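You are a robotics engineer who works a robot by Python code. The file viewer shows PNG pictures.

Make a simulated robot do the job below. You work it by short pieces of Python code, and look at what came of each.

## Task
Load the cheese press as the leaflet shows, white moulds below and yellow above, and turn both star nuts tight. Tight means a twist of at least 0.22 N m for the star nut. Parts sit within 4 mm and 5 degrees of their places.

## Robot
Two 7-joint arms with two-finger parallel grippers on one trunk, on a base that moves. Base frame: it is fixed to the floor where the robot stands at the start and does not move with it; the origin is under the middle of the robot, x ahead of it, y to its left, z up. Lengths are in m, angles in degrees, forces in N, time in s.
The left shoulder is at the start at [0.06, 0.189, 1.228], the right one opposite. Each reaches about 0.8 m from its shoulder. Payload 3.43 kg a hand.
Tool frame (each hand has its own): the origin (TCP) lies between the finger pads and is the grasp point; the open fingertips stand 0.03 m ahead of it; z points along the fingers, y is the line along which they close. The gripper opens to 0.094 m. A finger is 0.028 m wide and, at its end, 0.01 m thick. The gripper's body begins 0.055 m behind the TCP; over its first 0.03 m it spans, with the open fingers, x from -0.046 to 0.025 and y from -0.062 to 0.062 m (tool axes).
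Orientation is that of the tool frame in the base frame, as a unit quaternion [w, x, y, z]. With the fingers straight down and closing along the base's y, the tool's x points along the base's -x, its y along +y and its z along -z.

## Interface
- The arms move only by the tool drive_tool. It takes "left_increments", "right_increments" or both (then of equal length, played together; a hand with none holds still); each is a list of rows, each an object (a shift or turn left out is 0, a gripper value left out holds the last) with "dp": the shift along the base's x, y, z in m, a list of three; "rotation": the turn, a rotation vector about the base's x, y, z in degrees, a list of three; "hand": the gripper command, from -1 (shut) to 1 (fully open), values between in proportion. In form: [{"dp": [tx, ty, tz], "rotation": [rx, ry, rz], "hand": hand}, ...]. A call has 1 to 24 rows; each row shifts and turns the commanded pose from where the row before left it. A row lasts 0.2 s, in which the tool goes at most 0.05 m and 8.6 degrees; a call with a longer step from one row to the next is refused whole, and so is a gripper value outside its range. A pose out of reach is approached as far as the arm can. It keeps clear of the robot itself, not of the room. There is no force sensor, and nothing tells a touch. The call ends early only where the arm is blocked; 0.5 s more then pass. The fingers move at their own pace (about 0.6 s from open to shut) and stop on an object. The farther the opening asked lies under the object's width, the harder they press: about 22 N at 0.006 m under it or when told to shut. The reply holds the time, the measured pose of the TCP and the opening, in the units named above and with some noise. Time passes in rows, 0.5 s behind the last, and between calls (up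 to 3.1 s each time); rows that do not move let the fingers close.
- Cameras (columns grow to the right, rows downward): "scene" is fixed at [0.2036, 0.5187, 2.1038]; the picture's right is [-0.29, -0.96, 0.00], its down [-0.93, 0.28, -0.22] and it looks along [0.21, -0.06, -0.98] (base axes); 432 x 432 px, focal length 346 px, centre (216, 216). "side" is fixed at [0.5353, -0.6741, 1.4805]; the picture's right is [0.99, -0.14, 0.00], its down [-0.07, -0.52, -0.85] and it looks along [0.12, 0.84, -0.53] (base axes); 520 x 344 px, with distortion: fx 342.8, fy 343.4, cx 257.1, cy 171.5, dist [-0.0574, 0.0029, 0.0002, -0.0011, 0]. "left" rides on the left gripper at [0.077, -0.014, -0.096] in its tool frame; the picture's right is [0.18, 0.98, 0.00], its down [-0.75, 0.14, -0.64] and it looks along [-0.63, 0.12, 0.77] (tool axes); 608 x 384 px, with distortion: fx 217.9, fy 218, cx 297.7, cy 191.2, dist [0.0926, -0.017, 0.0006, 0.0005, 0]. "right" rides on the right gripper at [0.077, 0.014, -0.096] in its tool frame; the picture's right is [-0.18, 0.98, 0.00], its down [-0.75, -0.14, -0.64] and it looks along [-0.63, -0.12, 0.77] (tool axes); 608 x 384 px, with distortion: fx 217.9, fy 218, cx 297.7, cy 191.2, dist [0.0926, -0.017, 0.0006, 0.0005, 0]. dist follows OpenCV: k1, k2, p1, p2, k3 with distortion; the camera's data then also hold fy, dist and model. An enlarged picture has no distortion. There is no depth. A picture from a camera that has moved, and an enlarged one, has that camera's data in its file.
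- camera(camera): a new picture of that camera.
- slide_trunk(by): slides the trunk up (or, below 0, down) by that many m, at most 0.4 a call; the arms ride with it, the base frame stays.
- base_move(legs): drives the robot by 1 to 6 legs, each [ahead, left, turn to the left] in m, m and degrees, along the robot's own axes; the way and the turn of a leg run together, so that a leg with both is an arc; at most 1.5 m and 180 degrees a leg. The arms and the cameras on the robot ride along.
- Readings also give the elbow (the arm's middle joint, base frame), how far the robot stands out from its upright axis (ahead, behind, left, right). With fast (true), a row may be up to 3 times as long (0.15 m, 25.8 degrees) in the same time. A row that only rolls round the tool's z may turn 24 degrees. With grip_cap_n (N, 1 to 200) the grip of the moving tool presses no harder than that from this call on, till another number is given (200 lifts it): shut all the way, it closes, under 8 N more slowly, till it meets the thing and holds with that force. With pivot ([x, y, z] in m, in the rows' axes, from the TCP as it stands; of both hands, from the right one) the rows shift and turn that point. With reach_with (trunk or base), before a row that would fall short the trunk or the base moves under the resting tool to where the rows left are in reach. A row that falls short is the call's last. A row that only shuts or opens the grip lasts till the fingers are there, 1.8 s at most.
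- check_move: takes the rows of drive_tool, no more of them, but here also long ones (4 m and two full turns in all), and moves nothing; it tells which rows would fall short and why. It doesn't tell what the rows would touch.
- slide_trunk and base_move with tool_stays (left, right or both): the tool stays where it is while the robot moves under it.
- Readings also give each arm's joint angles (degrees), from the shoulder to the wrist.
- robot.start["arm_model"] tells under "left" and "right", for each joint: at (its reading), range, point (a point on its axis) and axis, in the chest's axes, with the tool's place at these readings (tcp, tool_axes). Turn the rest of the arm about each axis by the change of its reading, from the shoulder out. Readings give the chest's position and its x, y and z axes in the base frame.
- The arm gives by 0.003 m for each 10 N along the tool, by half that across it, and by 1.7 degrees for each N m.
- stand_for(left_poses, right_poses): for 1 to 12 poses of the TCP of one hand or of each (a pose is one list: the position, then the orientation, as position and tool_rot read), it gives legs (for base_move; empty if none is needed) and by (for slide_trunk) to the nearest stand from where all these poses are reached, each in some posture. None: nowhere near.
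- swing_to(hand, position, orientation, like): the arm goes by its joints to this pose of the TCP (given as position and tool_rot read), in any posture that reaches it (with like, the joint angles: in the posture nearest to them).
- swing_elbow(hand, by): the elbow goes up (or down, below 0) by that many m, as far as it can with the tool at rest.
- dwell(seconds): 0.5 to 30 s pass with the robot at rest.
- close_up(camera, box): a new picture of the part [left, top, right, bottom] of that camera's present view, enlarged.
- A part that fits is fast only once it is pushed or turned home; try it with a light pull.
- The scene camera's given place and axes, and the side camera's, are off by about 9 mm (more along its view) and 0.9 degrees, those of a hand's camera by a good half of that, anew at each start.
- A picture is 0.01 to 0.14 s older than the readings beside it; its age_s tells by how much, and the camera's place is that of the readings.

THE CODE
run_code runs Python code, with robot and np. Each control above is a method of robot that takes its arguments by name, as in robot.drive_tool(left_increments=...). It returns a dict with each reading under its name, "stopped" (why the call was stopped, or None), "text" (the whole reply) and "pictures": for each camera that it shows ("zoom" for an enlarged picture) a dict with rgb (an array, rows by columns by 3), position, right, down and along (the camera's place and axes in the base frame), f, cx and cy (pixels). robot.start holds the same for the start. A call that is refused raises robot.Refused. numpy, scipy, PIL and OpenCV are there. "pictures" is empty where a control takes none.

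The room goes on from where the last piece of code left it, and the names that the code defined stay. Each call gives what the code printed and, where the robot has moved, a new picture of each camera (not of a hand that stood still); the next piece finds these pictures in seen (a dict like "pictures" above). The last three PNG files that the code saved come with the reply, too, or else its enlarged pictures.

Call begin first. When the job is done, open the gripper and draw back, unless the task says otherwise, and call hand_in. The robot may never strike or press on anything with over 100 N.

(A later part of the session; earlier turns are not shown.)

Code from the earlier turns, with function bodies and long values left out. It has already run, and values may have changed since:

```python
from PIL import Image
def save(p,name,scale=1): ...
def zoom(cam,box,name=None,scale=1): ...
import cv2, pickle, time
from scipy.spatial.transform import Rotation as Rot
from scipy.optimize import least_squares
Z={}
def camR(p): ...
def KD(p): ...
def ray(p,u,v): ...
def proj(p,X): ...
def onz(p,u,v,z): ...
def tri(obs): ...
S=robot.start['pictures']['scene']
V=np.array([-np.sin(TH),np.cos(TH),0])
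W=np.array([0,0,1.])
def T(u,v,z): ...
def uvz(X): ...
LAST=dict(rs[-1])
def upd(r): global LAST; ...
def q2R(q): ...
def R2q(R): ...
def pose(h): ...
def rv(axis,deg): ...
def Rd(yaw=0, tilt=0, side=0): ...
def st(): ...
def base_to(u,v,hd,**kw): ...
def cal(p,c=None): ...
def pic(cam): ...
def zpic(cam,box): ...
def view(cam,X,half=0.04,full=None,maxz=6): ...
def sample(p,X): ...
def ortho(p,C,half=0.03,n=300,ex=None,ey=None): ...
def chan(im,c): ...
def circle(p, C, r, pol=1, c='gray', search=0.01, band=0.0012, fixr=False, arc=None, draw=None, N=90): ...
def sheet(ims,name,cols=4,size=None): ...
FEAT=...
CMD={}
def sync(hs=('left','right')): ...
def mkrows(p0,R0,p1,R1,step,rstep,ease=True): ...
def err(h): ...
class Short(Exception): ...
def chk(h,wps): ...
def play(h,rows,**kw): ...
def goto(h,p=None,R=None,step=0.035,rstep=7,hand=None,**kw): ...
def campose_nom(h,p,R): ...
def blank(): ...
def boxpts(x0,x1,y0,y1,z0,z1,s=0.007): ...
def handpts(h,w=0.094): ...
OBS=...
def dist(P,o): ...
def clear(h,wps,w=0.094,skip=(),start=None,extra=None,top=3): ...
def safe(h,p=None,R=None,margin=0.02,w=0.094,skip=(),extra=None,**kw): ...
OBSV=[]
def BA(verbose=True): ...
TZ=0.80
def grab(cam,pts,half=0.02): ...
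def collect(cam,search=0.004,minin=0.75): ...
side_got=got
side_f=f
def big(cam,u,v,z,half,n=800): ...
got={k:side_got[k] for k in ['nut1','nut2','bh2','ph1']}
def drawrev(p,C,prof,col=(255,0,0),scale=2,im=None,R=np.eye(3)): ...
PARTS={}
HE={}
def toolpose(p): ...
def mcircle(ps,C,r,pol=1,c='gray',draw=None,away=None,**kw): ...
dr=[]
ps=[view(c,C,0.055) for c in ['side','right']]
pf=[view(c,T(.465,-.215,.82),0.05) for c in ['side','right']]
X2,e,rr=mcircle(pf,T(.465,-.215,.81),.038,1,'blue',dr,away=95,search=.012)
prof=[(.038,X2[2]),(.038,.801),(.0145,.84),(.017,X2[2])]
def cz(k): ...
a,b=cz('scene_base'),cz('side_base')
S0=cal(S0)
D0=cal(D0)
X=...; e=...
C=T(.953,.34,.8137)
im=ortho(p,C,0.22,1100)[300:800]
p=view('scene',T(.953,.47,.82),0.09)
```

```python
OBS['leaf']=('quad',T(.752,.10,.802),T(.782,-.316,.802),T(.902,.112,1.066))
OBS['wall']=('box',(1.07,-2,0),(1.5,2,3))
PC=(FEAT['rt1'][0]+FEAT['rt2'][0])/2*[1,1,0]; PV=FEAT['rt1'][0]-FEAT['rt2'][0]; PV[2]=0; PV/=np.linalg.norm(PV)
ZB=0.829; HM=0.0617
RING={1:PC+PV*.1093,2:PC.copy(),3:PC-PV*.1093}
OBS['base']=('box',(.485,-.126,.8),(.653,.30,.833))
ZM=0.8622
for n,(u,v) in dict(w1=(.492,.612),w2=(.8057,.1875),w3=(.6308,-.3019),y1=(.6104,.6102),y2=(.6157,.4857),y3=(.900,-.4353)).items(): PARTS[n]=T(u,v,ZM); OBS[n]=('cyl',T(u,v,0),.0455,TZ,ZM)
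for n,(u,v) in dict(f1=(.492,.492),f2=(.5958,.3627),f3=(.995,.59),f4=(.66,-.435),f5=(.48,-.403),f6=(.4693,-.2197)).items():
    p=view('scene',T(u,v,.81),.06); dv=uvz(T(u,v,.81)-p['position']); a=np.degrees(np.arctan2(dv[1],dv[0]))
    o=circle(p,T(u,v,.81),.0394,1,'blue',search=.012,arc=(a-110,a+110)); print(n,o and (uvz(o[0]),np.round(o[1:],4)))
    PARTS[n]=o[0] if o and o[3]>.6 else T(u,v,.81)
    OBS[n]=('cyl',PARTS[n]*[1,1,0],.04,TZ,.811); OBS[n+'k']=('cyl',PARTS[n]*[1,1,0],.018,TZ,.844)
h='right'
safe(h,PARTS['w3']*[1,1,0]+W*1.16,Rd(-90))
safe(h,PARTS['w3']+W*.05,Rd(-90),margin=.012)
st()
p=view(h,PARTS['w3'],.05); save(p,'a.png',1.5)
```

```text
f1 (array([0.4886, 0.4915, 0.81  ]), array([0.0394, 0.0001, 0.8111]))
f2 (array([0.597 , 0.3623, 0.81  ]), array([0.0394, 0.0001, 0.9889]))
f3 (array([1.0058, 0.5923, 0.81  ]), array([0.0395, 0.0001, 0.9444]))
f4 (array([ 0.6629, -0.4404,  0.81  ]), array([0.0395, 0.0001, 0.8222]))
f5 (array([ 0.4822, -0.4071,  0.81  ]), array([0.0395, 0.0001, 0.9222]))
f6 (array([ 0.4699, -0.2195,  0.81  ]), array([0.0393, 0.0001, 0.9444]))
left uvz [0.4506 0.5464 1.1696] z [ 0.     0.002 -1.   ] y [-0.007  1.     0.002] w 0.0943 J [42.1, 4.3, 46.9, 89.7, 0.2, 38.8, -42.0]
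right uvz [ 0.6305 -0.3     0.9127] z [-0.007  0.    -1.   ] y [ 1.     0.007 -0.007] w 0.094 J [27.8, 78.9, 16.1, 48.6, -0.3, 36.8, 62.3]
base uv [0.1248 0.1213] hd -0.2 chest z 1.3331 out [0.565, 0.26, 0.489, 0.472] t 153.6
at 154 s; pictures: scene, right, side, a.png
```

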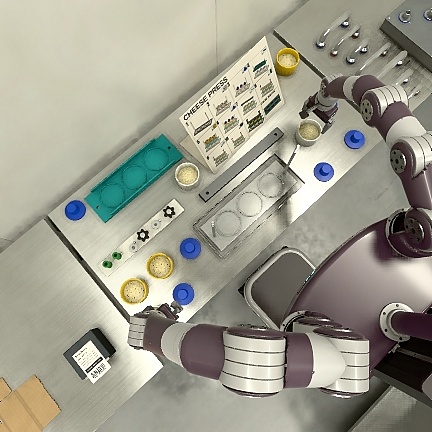

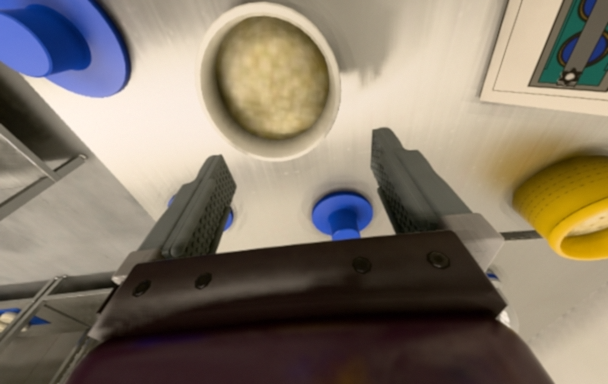

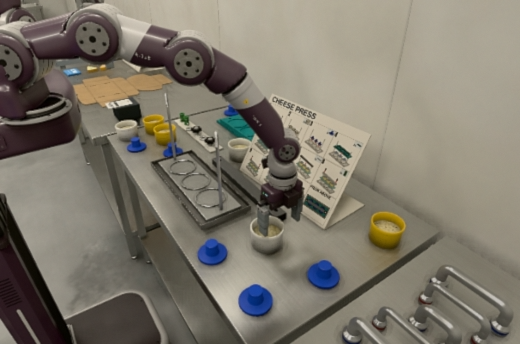

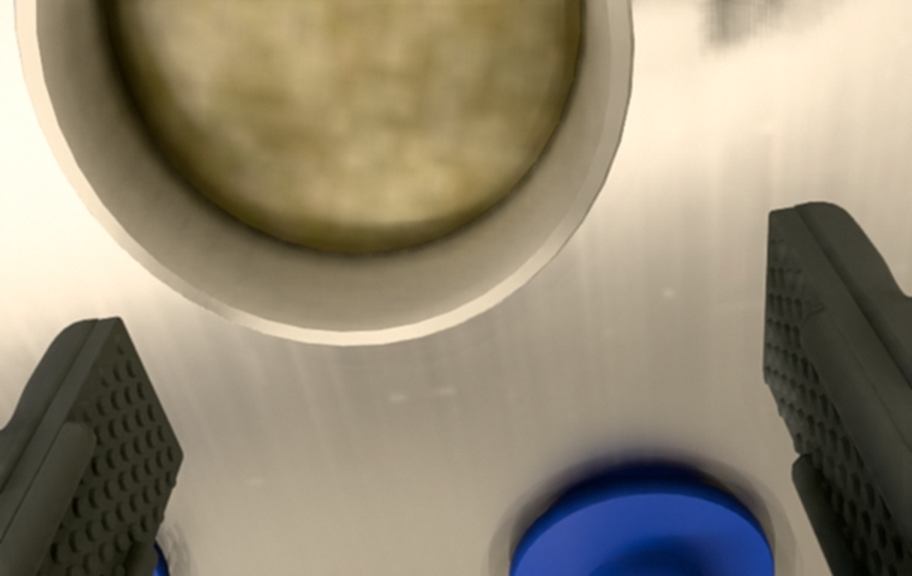

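```python
print(LAST['text']); print(err('right'), uvz(PARTS['w3']))
ps=[view(c,PARTS['w3']+V*.02,.09) for c in ['side','scene']]
for p,n in zip(ps,'ab'):
    Image.fromarray(drawrev(p,PARTS['w3']*[1,1,0],[(.0455,.8622),(.043,.801)])).save(n+'.png')
f=pic('right'); print(f['age_s'], uvz(f['position']), uvz(onz(f,270,82,ZM)), uvz(toolpose(f)[0]))
Image.fromarray(drawrev(f,PARTS['w3']*[1,1,0],[(.0455,.8622),(.043,.801)])).save('c.png')
```

```text
time_s: 153.6
left_position: [0.1703, 0.6875, 1.1696]
left_tool_rot: [0.0, -0.225, 0.974, 0.001]
left_gripper_width: 0.0943
left_joint angles: [42.1, 4.3, 46.9, 89.7, 0.2, 38.8, -42.0]
left_elbow: [0.0971, 0.5024, 1.5638]
right_position: [0.6982, 0.0019, 0.9127]
right_tool_rot: [-0.002, 0.53, 0.848, -0.003]
right_gripper_width: 0.094
right_joint angles: [27.8, 78.9, 16.1, 48.6, -0.3, 36.8, 62.3]
right_elbow: [0.5102, 0.0071, 1.3173]
right joints allow a turn about the tool's z of: [110.0, -230.0]
trunk travel left (down, up): [-0.906, 0.084]
robot x, y, heading: [0.0601, 0.1633, 25.4]
stands out: [0.565, 0.26, 0.489, 0.472]
chest position: [0.0632, 0.1629, 1.3331]
chest axes: [[0.9008, 0.4343, -0.0017], [-0.4343, 0.9008, 0.0001], [0.0016, 0.0006, 1.0]]
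(array([-0.3196,  1.9312,  0.5   ]), array([0.0107, 0.413 , 0.3892])) [ 0.6308 -0.3019  0.8622]
0.055 [ 0.6453 -0.222   1.0101] [ 0.6205 -0.2549  0.8622] [ 0.6302 -0.2999  0.9137]
at 154 s; pictures: a.png, b.png, c.png
```

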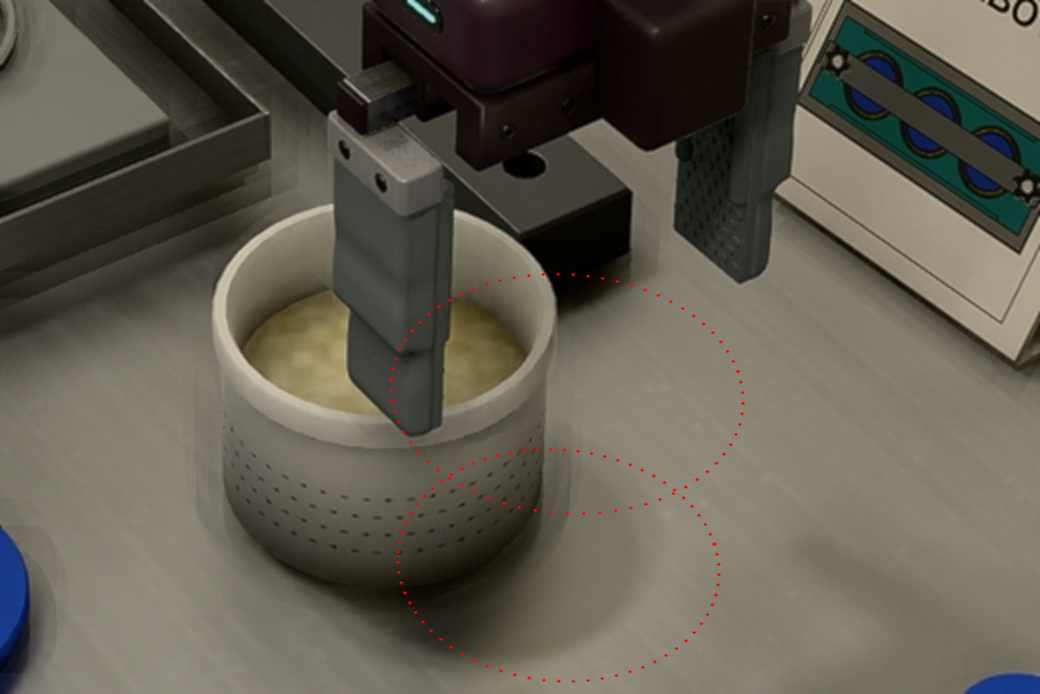

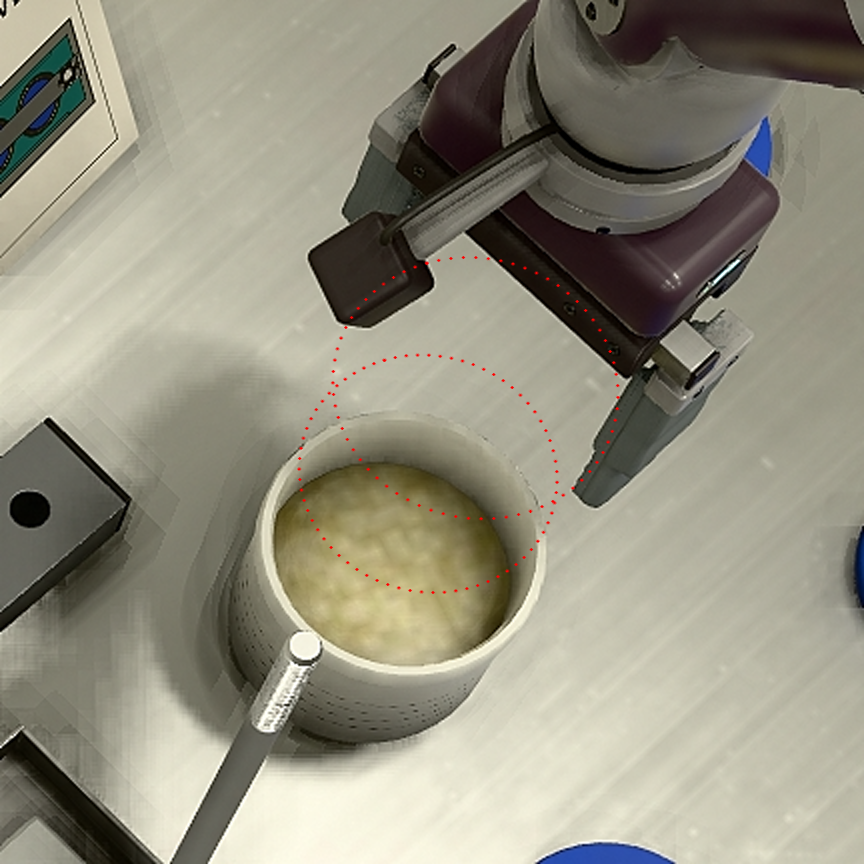

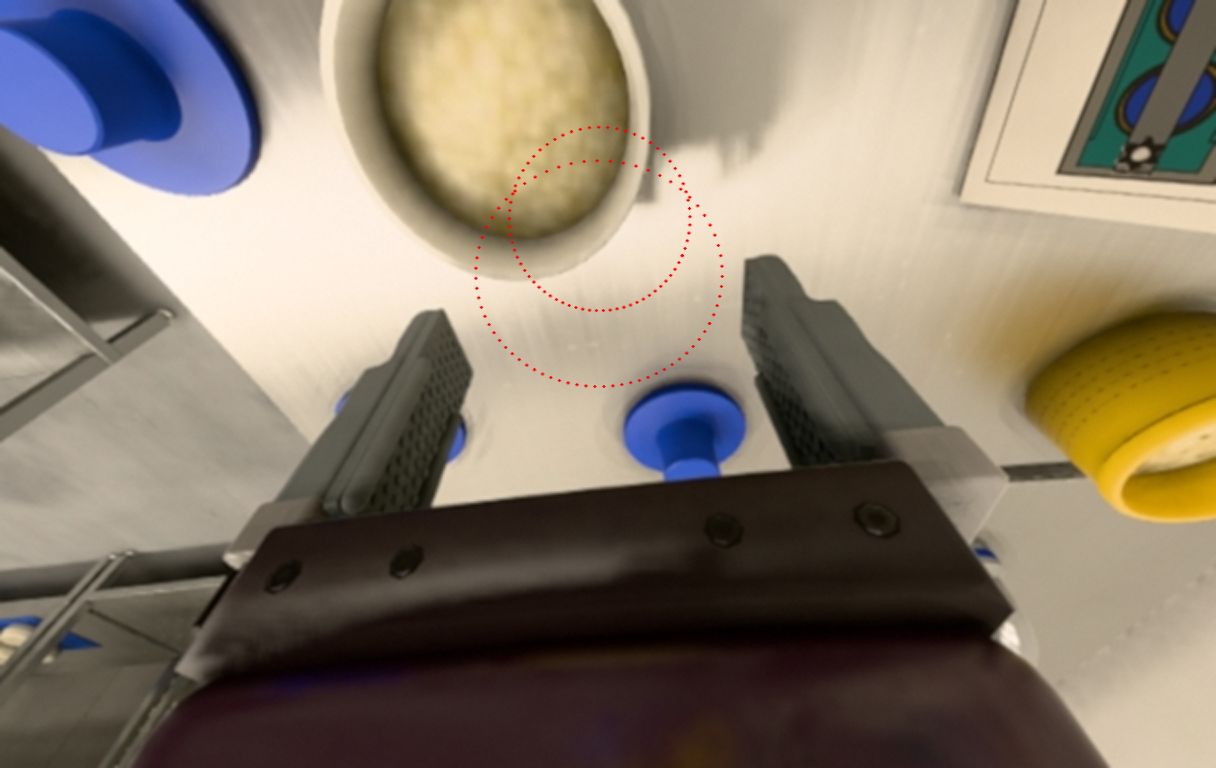

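```python
upd(robot.dwell(seconds=2))
ps=[view(c,PARTS['w3']+V*.04,.10) for c in ['side','scene']]
for p,n in zip(ps,'ab'):
    Image.fromarray(drawrev(p,PARTS['w3']*[1,1,0],[(.0455,.8622),(.043,.801)])).save(n+'.png')
blank_=None
st()
```

```text
left uvz [0.4506 0.5464 1.1696] z [ 0.     0.002 -1.   ] y [-0.007  1.     0.002] w 0.0943 J [42.1, 4.3, 46.9, 89.7, 0.2, 38.8, -41.9]
right uvz [ 0.6291 -0.3016  0.9127] z [-0.007  0.    -1.   ] y [ 1.     0.007 -0.007] w 0.094 J [27.8, 79.0, 16.0, 48.5, -0.3, 36.7, 62.3]
base uv [0.1248 0.1213] hd -0.2 chest z 1.3331 out [0.565, 0.26, 0.489, 0.472] t 155.7
at 156 s; pictures: scene, side, a.png, b.png
```

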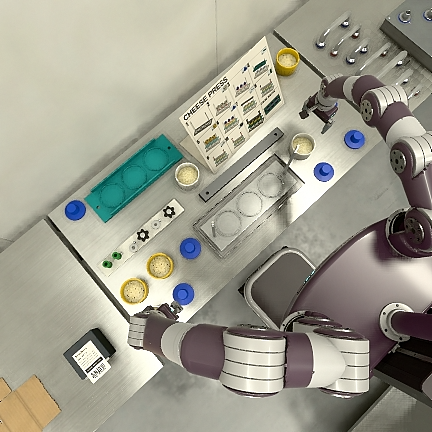

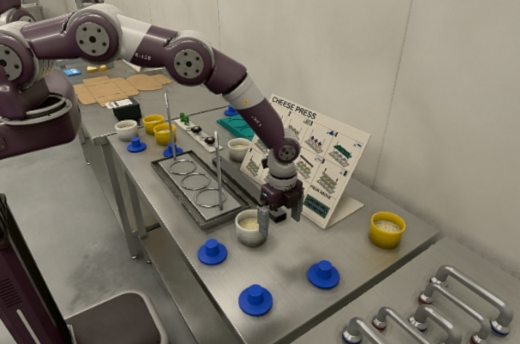

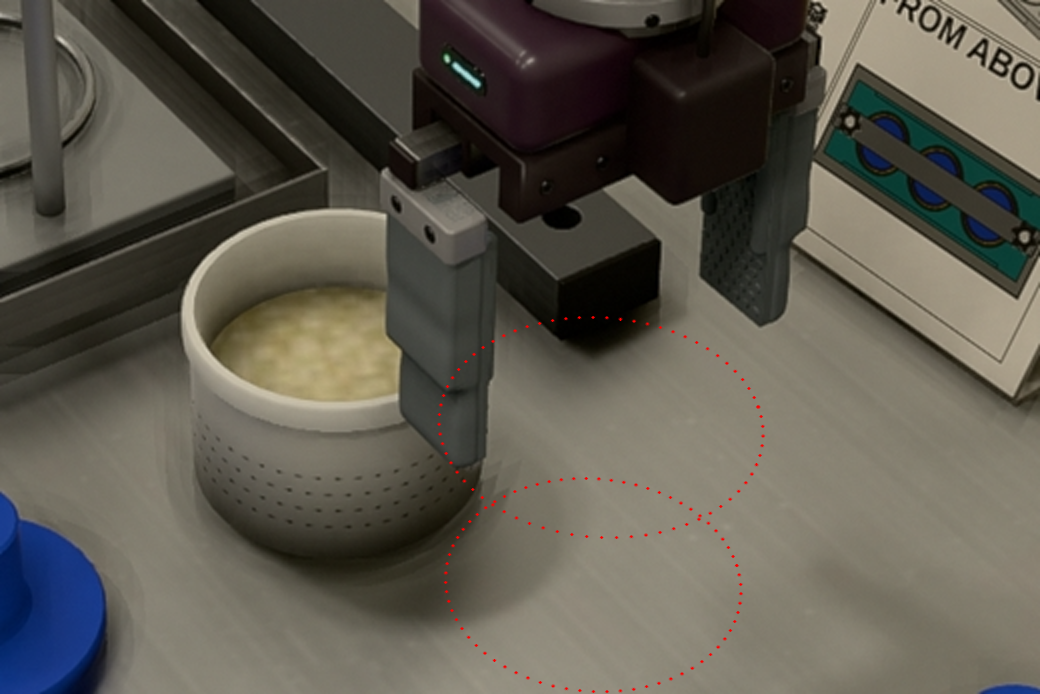

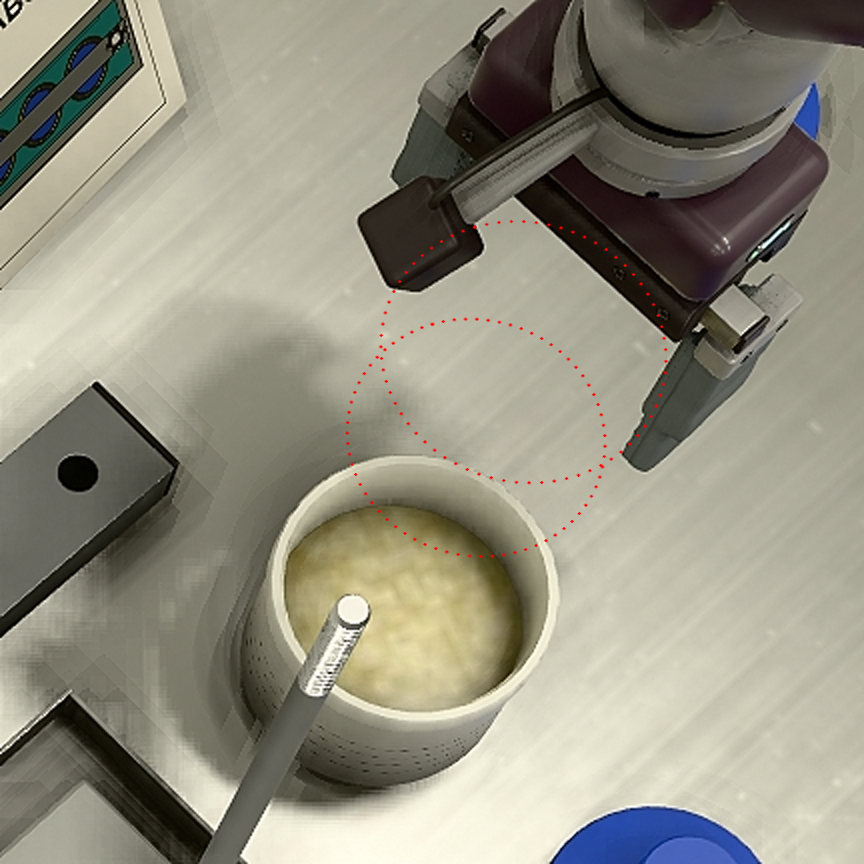

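```python
def awayarc(p,C,half):
    dv=uvz(np.array(C)-p['position']); a=np.degrees(np.arctan2(dv[1],dv[0])); return (a-half,a+half)
def find_mould(cam,C,search=.01,draw=None,yellow=False,half=110,fixr=True):
    p=view(cam,C,.05+search)
    o=circle(p,C,.0454,1 if yellow else 0,'yellow' if yellow else 'gray',search=search,arc=awayarc(p,C,half),draw=draw,fixr=fixr,band=.0008)
    return o,p
dr=[]
f=pic('scene'); C=onz(f,302,145,ZM); o,p=find_mould('scene',C,.015,dr); print(uvz(o[0]),o[1:])
o2,p=find_mould('side',o[0],.005,dr); print(uvz(o2[0]),o2[1:])
PARTS['w3']=o[0]; OBS['w3']=('cyl',o[0]*[1,1,0],.0455,TZ,ZM)
h='right'
print(clear(h,[(PARTS['w3']+W*.05,Rd(-90))],top=5))
print(clear(h,[(PARTS['w3']+W*.005,Rd(-90))],top=6))
sheet(dr,'a.png')
```

```text
[ 0.5972 -0.2182  0.8622] (0.0454, 0.00014919612563501879, np.float64(0.8111111111111111))
[ 0.5973 -0.2176  0.8622] (0.04540000000000001, 0.00011507967701403484, np.float64(0.5111111111111111))
[('w3', 0.02), ('rod2', 0.0209), ('f6k', 0.0647), ('f6', 0.0774), ('table', 0.0822)]
[('w3', -0.007), ('rod2', 0.0209), ('table', 0.0372), ('f6', 0.04), ('f6k', 0.0518), ('base', 0.0783)]
at 156 s; pictures: a.png
```

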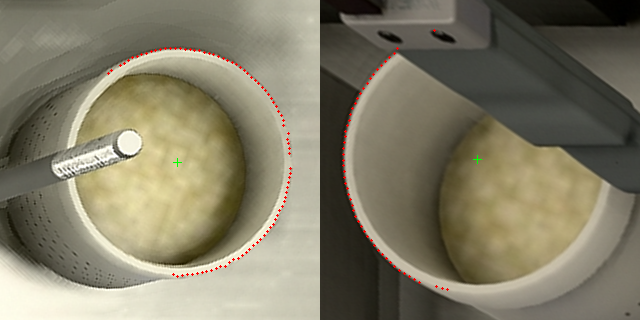

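```python
def nudge(h,d,dr=None,n=1):
    rows=[dict(dp=(np.array(d)/n).tolist(),rotation=(np.zeros(3) if dr is None else np.array(dr)/n).tolist()) for i in range(n)]
    return play(h,rows)
def rim_rel(h,C,yellow=False,search=.006,draw=None):
    p=view(h,C,.06); tp,tR=toolpose(p)
    a0=awayarc(p,C,0)[0]
    # far outer edge between the fingers, near inner edge
    o=circle(p,C,.0454,1 if yellow else 0,'yellow' if yellow else 'gray',search=search,arc=(a0-62,a0+62),draw=draw,fixr=True,band=.0008)
    o2=circle(p,o[0],.0415,-1 if not yellow else 0,'gray',search=0.001,arc=(a0+180-80,a0+180+80),draw=draw,fixr=True,band=.0008)
    return o,o2,tp,tR,p
h='right'
safe(h,CMD[h][0]+W*.03,Rd(-10),margin=.015)
safe(h,PARTS['w3']+W*.05,Rd(-10),margin=.012)
upd(robot.dwell(seconds=1))
dr=[]
o,o2,tp,tR,p=rim_rel(h,PARTS['w3'],draw=dr)
print(uvz(o[0]),o[1:],uvz(o2[0]),o2[1:],tR.T@(o[0]-tp),tR.T@(o2[0]-tp))
d=[];print(circle(p,o[0],.0415,0,'gray',search=0,draw=d,band=.001)); dr+=d
sheet(dr,'a.png')
```

```text
[ 0.5952 -0.2165  0.8622] (0.0454, 0.00013648762489029004, np.float64(0.5555555555555556)) [ 0.5961 -0.2183  0.8622] (0.0415, 9.934208582700192e-05, np.float64(0.2111111111111111)) [0.001  0.0004 0.05  ] [-0.0002 -0.0013  0.05  ]
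(array([0.6304, 0.0631, 0.8622]), np.float64(0.0415713729729961), 0.00014819995834396723, np.float64(0.28888888888888886))
at 162 s; pictures: scene, right, side, a.png
```

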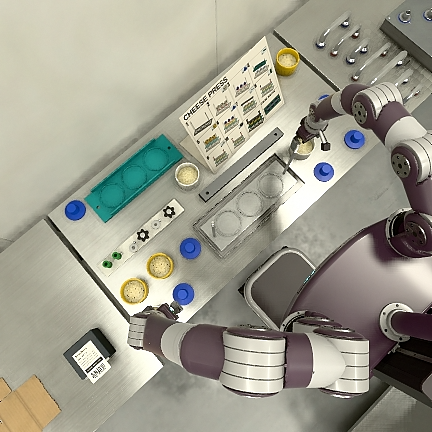

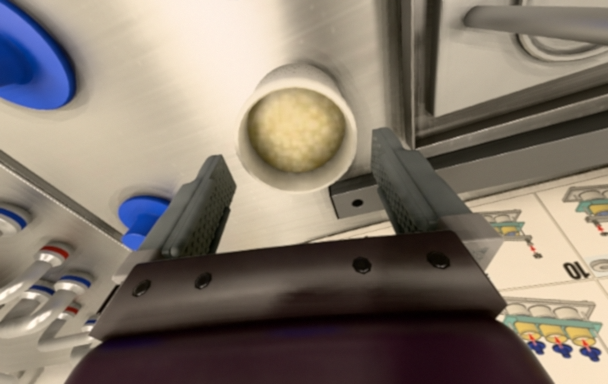

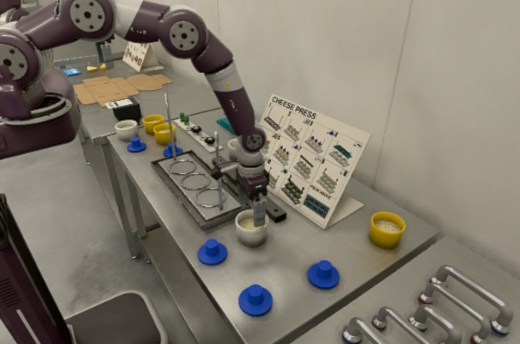

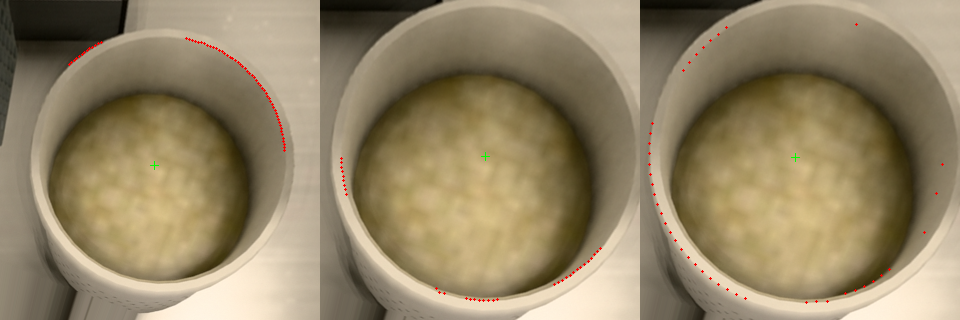

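```python
def fproj(p,X):
    K,D=KD(p); Xc=(X-p['position'])@camR(p); x=Xc[...,0]/Xc[...,2]; y=Xc[...,1]/Xc[...,2]
    if np.any(D):
        r2=x*x+y*y; k=1+D[0]*r2+D[1]*r2*r2
        x,y=x*k+2*D[2]*x*y+D[3]*(r2+2*x*x),y*k+D[2]*(r2+2*y*y)+2*D[3]*x*y
    return np.stack([K[0,0]*x+K[0,2]-.5,K[1,1]*y+K[1,2]-.5],-1)
def fingermask(p,w=None):
    # pixels hidden by the camera's own gripper
    m=np.zeros(p['rgb'].shape[:2],np.uint8); h=p['cam']
    if h not in HE: return m
    w=LAST[h+'_gripper_width'] if w is None else w; tp,tR=toolpose(p); q=dict(p); 
    for b in [(-.015,.015,w/2-.0005,w/2+.011,0,.031),(-.015,.015,-w/2-.011,-w/2+.0005,0,.031),(-.016,.016,w/2-.0005,w/2+.018,-.055,.005),(-.016,.016,-w/2-.018,-w/2+.0005,-.055,.005),(-.02,.019,-.056,.056,-.075,-.053)]:
        P=np.array([[x,y,z] for x in b[:2] for y in b[2:4] for z in b[4:]])@tR.T+tp
        uv=np.clip(fproj(p,P),-2e4,2e4); cv2.fillConvexPoly(m,cv2.convexHull(uv.astype(np.int32)),1)
    return m
def ringpts(p,C,edges,R,N=120):
    P=[];Nn=[];pol=[];ch=[]
    dv=R.T@(np.array(C)-p['position']); a0=np.arctan2(dv[1],dv[0])
    for r,dz,side,half,po,c in edges:
        a=a0+(0 if side=='far' else np.pi)+np.radians(np.linspace(-half,half,max(8,int(N*half/180)),endpoint=half<180))
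        n=np.c_[np.cos(a),np.sin(a),0*a]; P.append(n*r+[0,0,dz]); Nn.append(n); pol+=[po]*len(a); ch+=[c]*len(a)
    return np.vstack(P),np.vstack(Nn),np.array(pol),np.array(ch)
def grads(p,chs,sig):
    G={}
    for c in set(chs):
        g=p['rgb'].astype(np.float32) if c=='rgb' else chan(p['rgb'],c)[...,None]
        g=cv2.GaussianBlur(g,(0,0),sig).reshape(g.shape); G[c]=(np.gradient(g,axis=1),np.gradient(g,axis=0))
    return G
def edgeval(G,mask,uv,nn,pol,ch):
    # uv (...,M,2), nn (M,2)
    H,Wd=mask.shape; out=np.zeros(uv.shape[:-1],np.float32); sh=uv.shape[:-2]
    for c in G:
        k=ch==c; q=uv[...,k,:].reshape(-1,k.sum(),2).astype(np.float32)
        gx,gy=[cv2.remap(g,q[...,0],q[...,1],cv2.INTER_LINEAR,borderValue=0).reshape(q.shape[:2]+(-1,)) for g in G[c]]
        d=-(gx*nn[k,0][:,None]+gy*nn[k,1][:,None])
        v=np.where(pol[k]==0,np.sqrt((d**2).mean(-1)),np.maximum(d.mean(-1)*pol[k],0))
        v=v*(cv2.remap(mask,q[...,0],q[...,1],cv2.INTER_NEAREST,borderValue=1)==0)
        out[...,k]=v.reshape(sh+(k.sum(),))
    return out
def fitrev(ps,C,edges,search=.006,zsd=0.0007,R=np.eye(3),tilt=False,draw=None,band=.0009,usemask=True,zsearch=0):
    ps=ps if isinstance(ps,list) else [ps]; C0=np.array(C,float); C=C0.copy(); info=[]
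    for p in ps:
        P,Nn,pol,ch=ringpts(p,C,edges,R); sc=p['f']/((C-p['position'])@p['along'])
        info.append(dict(p=p,P=P,N=Nn,pol=pol,ch=ch,sc=sc,mask=fingermask(p) if usemask else np.zeros(p['rgb'].shape[:2],np.uint8)))
    def normals(I,C,R):
        X=C+I['P']@R.T; t=np.cross([0,0,1.],I['N'])@R.T; uv=fproj(I['p'],X); tt=fproj(I['p'],X+t*1e-4)-uv
        n=np.c_[tt[:,1],-tt[:,0]]; n/=np.linalg.norm(n,axis=1)[:,None]; n*=np.sign(((fproj(I['p'],X+I['N']@R.T*1e-4)-uv)*n).sum(1))[:,None]
        return uv,n
    if search>0:
        stp=max(.0004,search/22); g=np.arange(-search,search+1e-9,stp); best=(-1,None)
        Gs=[grads(I['p'],I['ch'],max(.8,I['sc']*stp*.8)) for I in info]
        for dz in (np.arange(-zsearch,zsearch+1e-9,.001) if zsearch else [0]):
            D=np.stack(np.meshgrid(g,g,[dz],indexing='ij'),-1).reshape(-1,3)@R.T; tot=0
            for I,G in zip(info,Gs):
                uv,n=normals(I,C,R); v=edgeval(G,I['mask'],fproj(I['p'],(C+D)[:,None]+I['P']@R.T),n,I['pol'],I['ch']); tot=tot+np.sqrt(v).mean(1)
            if tot.max()>best[0]: best=(tot.max(),C+D[tot.argmax()])
        C=best[1]
    Rc=R; x=np.r_[C,0,0]; getR=lambda x: R@Rot.from_rotvec([x[3],x[4],0]).as_matrix()
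    Gs=[grads(I['p'],I['ch'],max(.7,I['sc']*.00015)) for I in info]
    for it in range(3):
        for I,G in zip(info,Gs):
            uv,n=normals(I,x[:3],getR(x)); b=max(2,band*I['sc']*(1 if it<2 else .6)); t=np.arange(-b,b+.01,.2)
            v=edgeval(G,I['mask'],uv[None]+t[:,None,None]*n[None],n,I['pol'],I['ch']); k=v.argmax(0); w=v.max(0)
            I['ok']=(k>0)&(k<len(t)-1)&(v.min(0)<.7*w)&(w>0.35)&(I['mask'][np.clip(uv[:,1].astype(int),0,I['mask'].shape[0]-1),np.clip(uv[:,0].astype(int),0,I['mask'].shape[1]-1)]==0); I['E']=uv+t[k][:,None]*n; I['n']=n; I['w']=np.minimum(1,np.sqrt(w/2))
        def f(x,raw=False):
            r=[((fproj(I['p'],x[:3]+I['P']@getR(x).T)-I['E'])*I['n']).sum(1)[I['ok']]/I['sc']*(1 if raw else I['w'][I['ok']]) for I in info]
            r=np.concatenate(r)
            if raw: return r
            return np.r_[r/.00012,[(x[2]-C0[2])/zsd/2]*16,x[3:]/(0.1 if tilt else 1e-5)]
        x=least_squares(f,x,loss='cauchy' ,x_scale=[1e-3]*3+[1e-2 if tilt else 1e-5]*2).x
    e=f(x,True); tot=sum(len(I['P']) for I in info)
    if draw is not None:
        for I in info:
            im=I['p']['rgb'].copy(); im[I['mask']>0]=(im[I['mask']>0]*.6+[0,40,60]).astype(np.uint8)
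            for q in fproj(I['p'],x[:3]+I['P']@getR(x).T): cv2.circle(im,(int(q[0]*16),int(q[1]*16)),14,(0,255,0),-1,cv2.LINE_AA,4)
            for q in I['E'][I['ok']]: cv2.circle(im,(int(q[0]*16),int(q[1]*16)),12,(255,0,0),-1,cv2.LINE_AA,4)
            draw.append(im)
    return dict(C=x[:3],R=getR(x),inl=float((abs(e)<.0003).sum()/tot),tilt=np.degrees(x[3:]))
MOULD=[(.0454,0,'far',105,0,'rgb'),(.0416,0,'far',180,0,'rgb')]
dr=[];t0=time.time()
o=fitrev(p,PARTS['w3'],MOULD,draw=dr,zsd=.002); print(uvz(o['C']),o['inl'],tR.T@(o['C']-tp),time.time()-t0)
sheet(dr,'a.png',size=1100)
```

```text
[ 0.5966 -0.2193  0.8634] 0.5210526315789473 [-0.0008 -0.0022  0.0488] 0.21411895751953125
at 162 s; pictures: a.png
```

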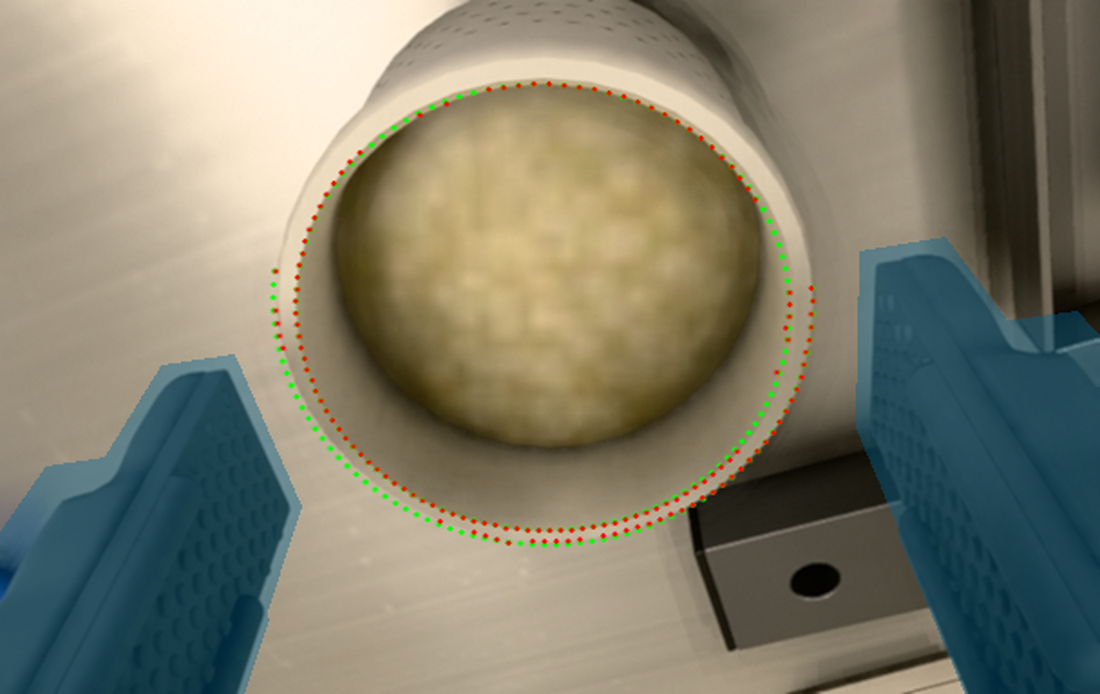

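```python
MOULD=[(.0452,0,'far',105,0,'rgb'),(.0417,0,'far',180,0,'rgb')]
def look(h,C,edges,half=.06,**kw):
    p=view(h,C,half); o=fitrev(p,C,edges,**kw); tp,tR=toolpose(p); o.update(tp=tp,tR=tR,t=tR.T@(o['C']-tp),p=p); return o
def servo(h,C,edges,off,tol=.0005,n=4,half=.06,search=.008,mininl=.3,draw=None,zc=True,**kw):
    # bring the TCP to feature + off (world vector)
    for i in range(n):
        d_=[]; o=look(h,C,edges,half,search=search if i==0 else .004,draw=d_,**kw); d=o['C']+np.array(off)-o['tp']
        if not zc: d[2]=0
        print('  servo',(uvz(d)*1000).round(2),'inl',round(o['inl'],2),'at',uvz(o['C']))
        if o['inl']<mininl:
            sheet(d_,'a.png'); raise Short('poor fit')
        C=np.r_[o['C'][:2],C[2]]
        if np.linalg.norm(d[:2])<tol and abs(d[2])<2.5*tol or i==n-1: break
        nudge(h,d)
    if draw is not None: draw+=d_
    return o
h='right'; dr=[]
o=servo(h,PARTS['w3'],MOULD,W*.035,zsd=.0015,draw=dr)
for k in range(3):
    nudge(h,-W*(.012 if k<2 else .009),n=2); d=[]
    o=look(h,o['C'],MOULD,search=.003,zsd=.002,draw=d); print(k,(o['t']*1000).round(2),o['inl'],uvz(o['C']),err(h)[0].round(1))
    if abs(o['t'][1])>.0012: break
sheet(dr+d,'a.png',size=700)
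```

```text
servo [  0.49  -2.36 -13.92] inl 0.56 at [ 0.5968 -0.2192  0.8632]
  servo [0.88 1.13 0.03] inl 0.51 at [ 0.5975 -0.2184  0.8641]
  servo [ 0.41 -0.02 -0.19] inl 0.51 at [ 0.5969 -0.2182  0.8634]
0 [ 1.35  0.47 22.12] 0.5842105263157895 [ 0.5971 -0.2184  0.864 ] [-0.7 -1.  -0.1]
1 [ 1.68  0.02 10.23] 0.49473684210526314 [ 0.5955 -0.2178  0.8636] [-0.8  1.4  0.1]
2 [ 1.01 -0.03  2.89] 0.45263157894736844 [ 0.5968 -0.2179  0.8642] [0.5 0.7 0.7]
at 165 s; pictures: scene, right, side, a.png
```

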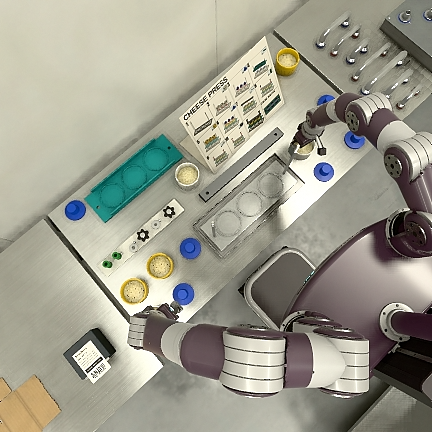

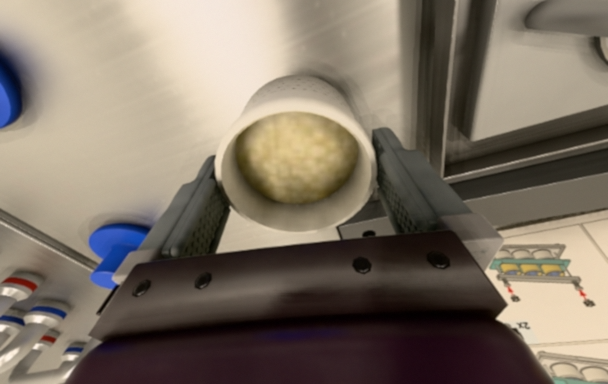

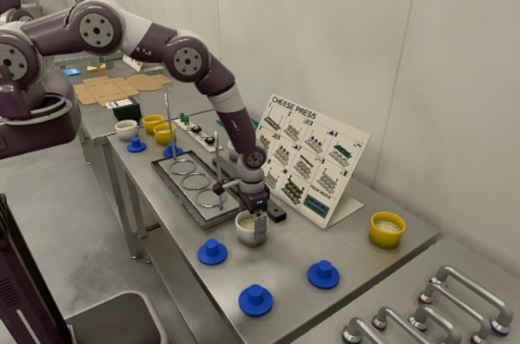

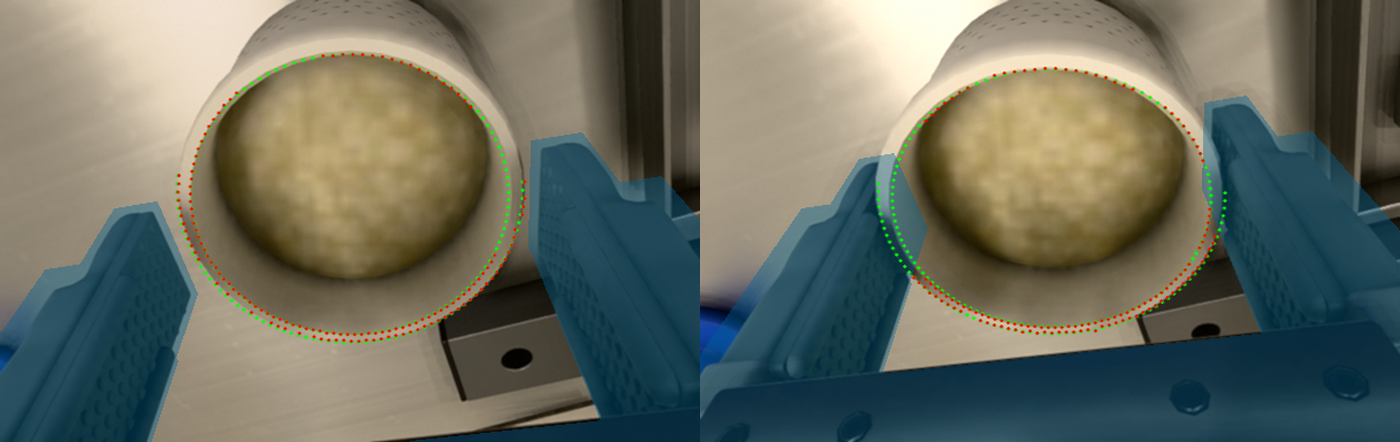

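```python
def grip(h,val,cap=None,wait=2):
    kw={} if cap is None else dict(grip_cap_n=cap)
    play(h,[dict(hand=val)]+[dict(dp=[0,0,0])]*wait,**kw); return LAST[h+'_gripper_width']
def inhand(h,t0,edges,half=.06,up=np.array([0,0,-1.]),**kw):
    f=pic(h); tp,tR=toolpose(f); C=tp+tR@t0; z=tR@up; x=np.cross(V,z); x/=np.linalg.norm(x); R=np.c_[x,np.cross(z,x),z]
    p=view(h,C,half,f); o=fitrev(p,C,edges,R=R,**kw); o.update(t=tR.T@(o['C']-tp),up=tR.T@o['R'][:,2],tp=tp,tR=tR,p=p); return o
print(grip(h,-1,15))
dr=[]
o=inhand(h,o['t'],MOULD,search=.003,zsd=.002,draw=dr); print(o['t'],o['inl']); t_g=o['t']; z_g=CMD[h][0][2]
goto(h,CMD[h][0]+W*.08,step=.02)
o=inhand(h,o['t'],MOULD,search=.003,zsd=.002,draw=dr,tilt=True); print(o['t'],o['inl'],o['up'],LAST['right_gripper_width'],err(h))
sheet(dr,'a.png',size=700)
save(view('side',CMD[h][0],.08),'b.png',1.5)
```

```text
0.0897
[0.0017 0.0002 0.0027] 0.46842105263157896
[0.0021 0.0004 0.0019] 0.46842105263157896 [-0.0076 -0.0067 -0.9999] 0.0897 (array([-0.1282, -0.779 , -0.4058]), array([-0.0741,  0.1441,  0.0284]))
at 167 s; pictures: scene, right, side, a.png, b.png
```

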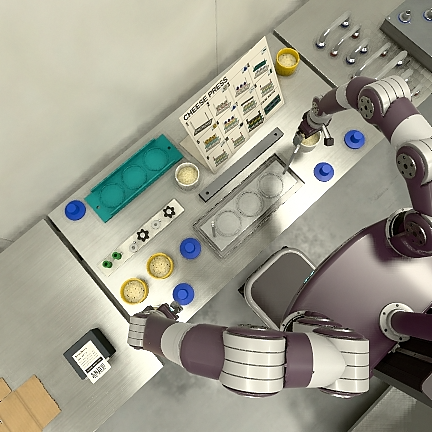

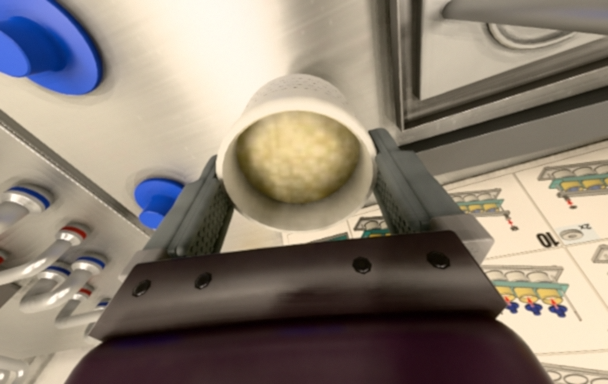

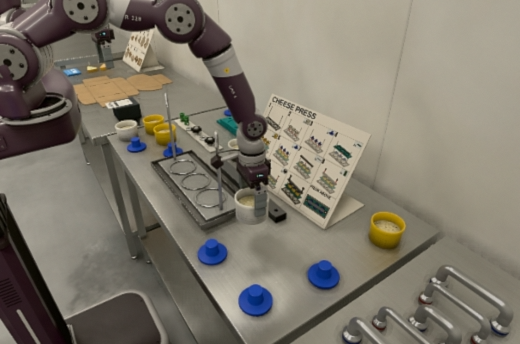

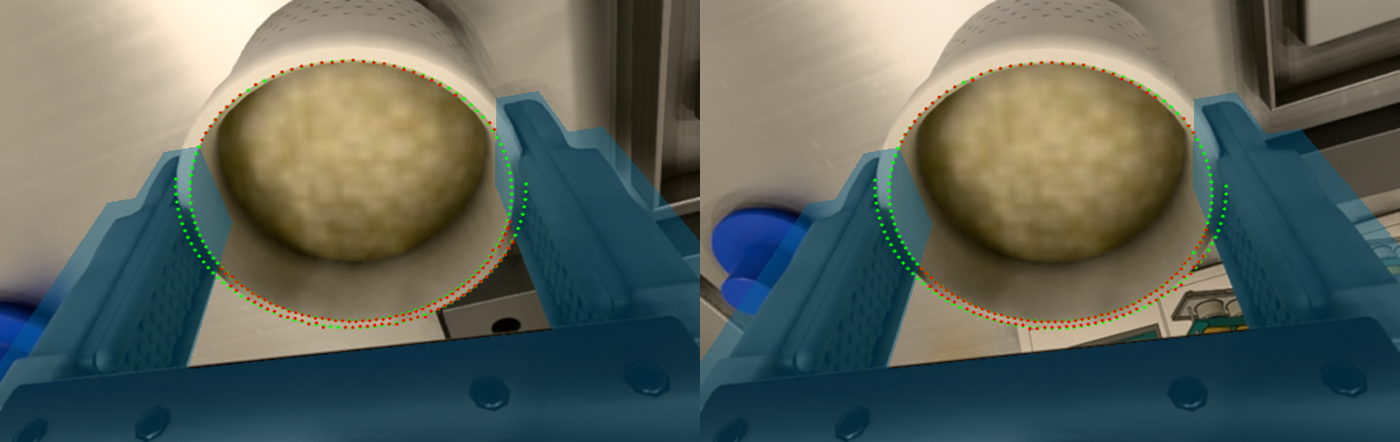

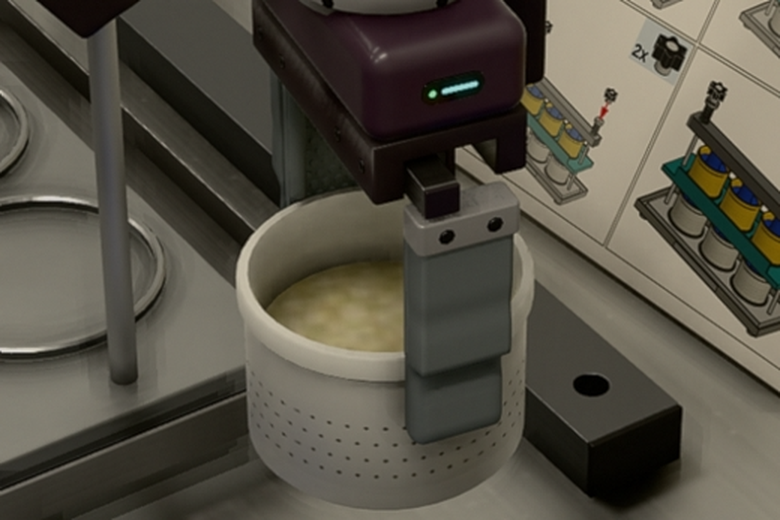

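```python
HELD={'right':dict(t=np.array([.0018,.0003,.0025]))}
def cylpts(t,r,z0,z1):
    a=np.linspace(0,2*np.pi,48,endpoint=False)
    return np.vstack([np.c_[t[0]+r*np.cos(a),t[1]+r*np.sin(a),z+0*a] for z in np.linspace(z0,z1,5)])
ex=cylpts(HELD[h]['t'],.0455,.002,.064); del OBS['w3']
ringpics={k:[view(c,RING[k]+W*.83,.06) for c in ['scene','side']] for k in (1,2,3)}
safe(h,CMD[h][0]*[1,1,0]+W*1.19,extra=ex)
safe(h,RING[3]+V*.03+W*1.19,Rd(-90),extra=ex)
safe(h,RING[3]+V*.03+W*.98,extra=ex,margin=.015)
safe(h,RING[3]+W*.925,extra=ex,margin=.012)
st()
p=view(h,RING[3]+V*.03+W*.835,.05); save(p,'a.png',1.6)
save(view('side',RING[3]+W*.86,.07),'b.png',2)
save(ringpics[3][1],'c.png',2)
```

```text
left uvz [0.451  0.549  1.1702] z [ 0.002 -0.    -1.   ] y [-0.007  1.    -0.   ] w 0.0943 J [42.1, 4.6, 47.8, 89.3, 0.2, 38.0, -42.0]
right uvz [ 0.5678 -0.0197  0.9253] z [-0.001 -0.003 -1.   ] y [ 1.     0.002 -0.001] w 0.0897 J [-7.0, 56.4, 35.3, 75.9, -0.4, 12.3, 97.2]
base uv [0.1248 0.1213] hd -0.2 chest z 1.3392 out [0.501, 0.26, 0.49, 0.263] t 175.8
at 176 s; pictures: scene, right, side, a.png, b.png, c.png
```

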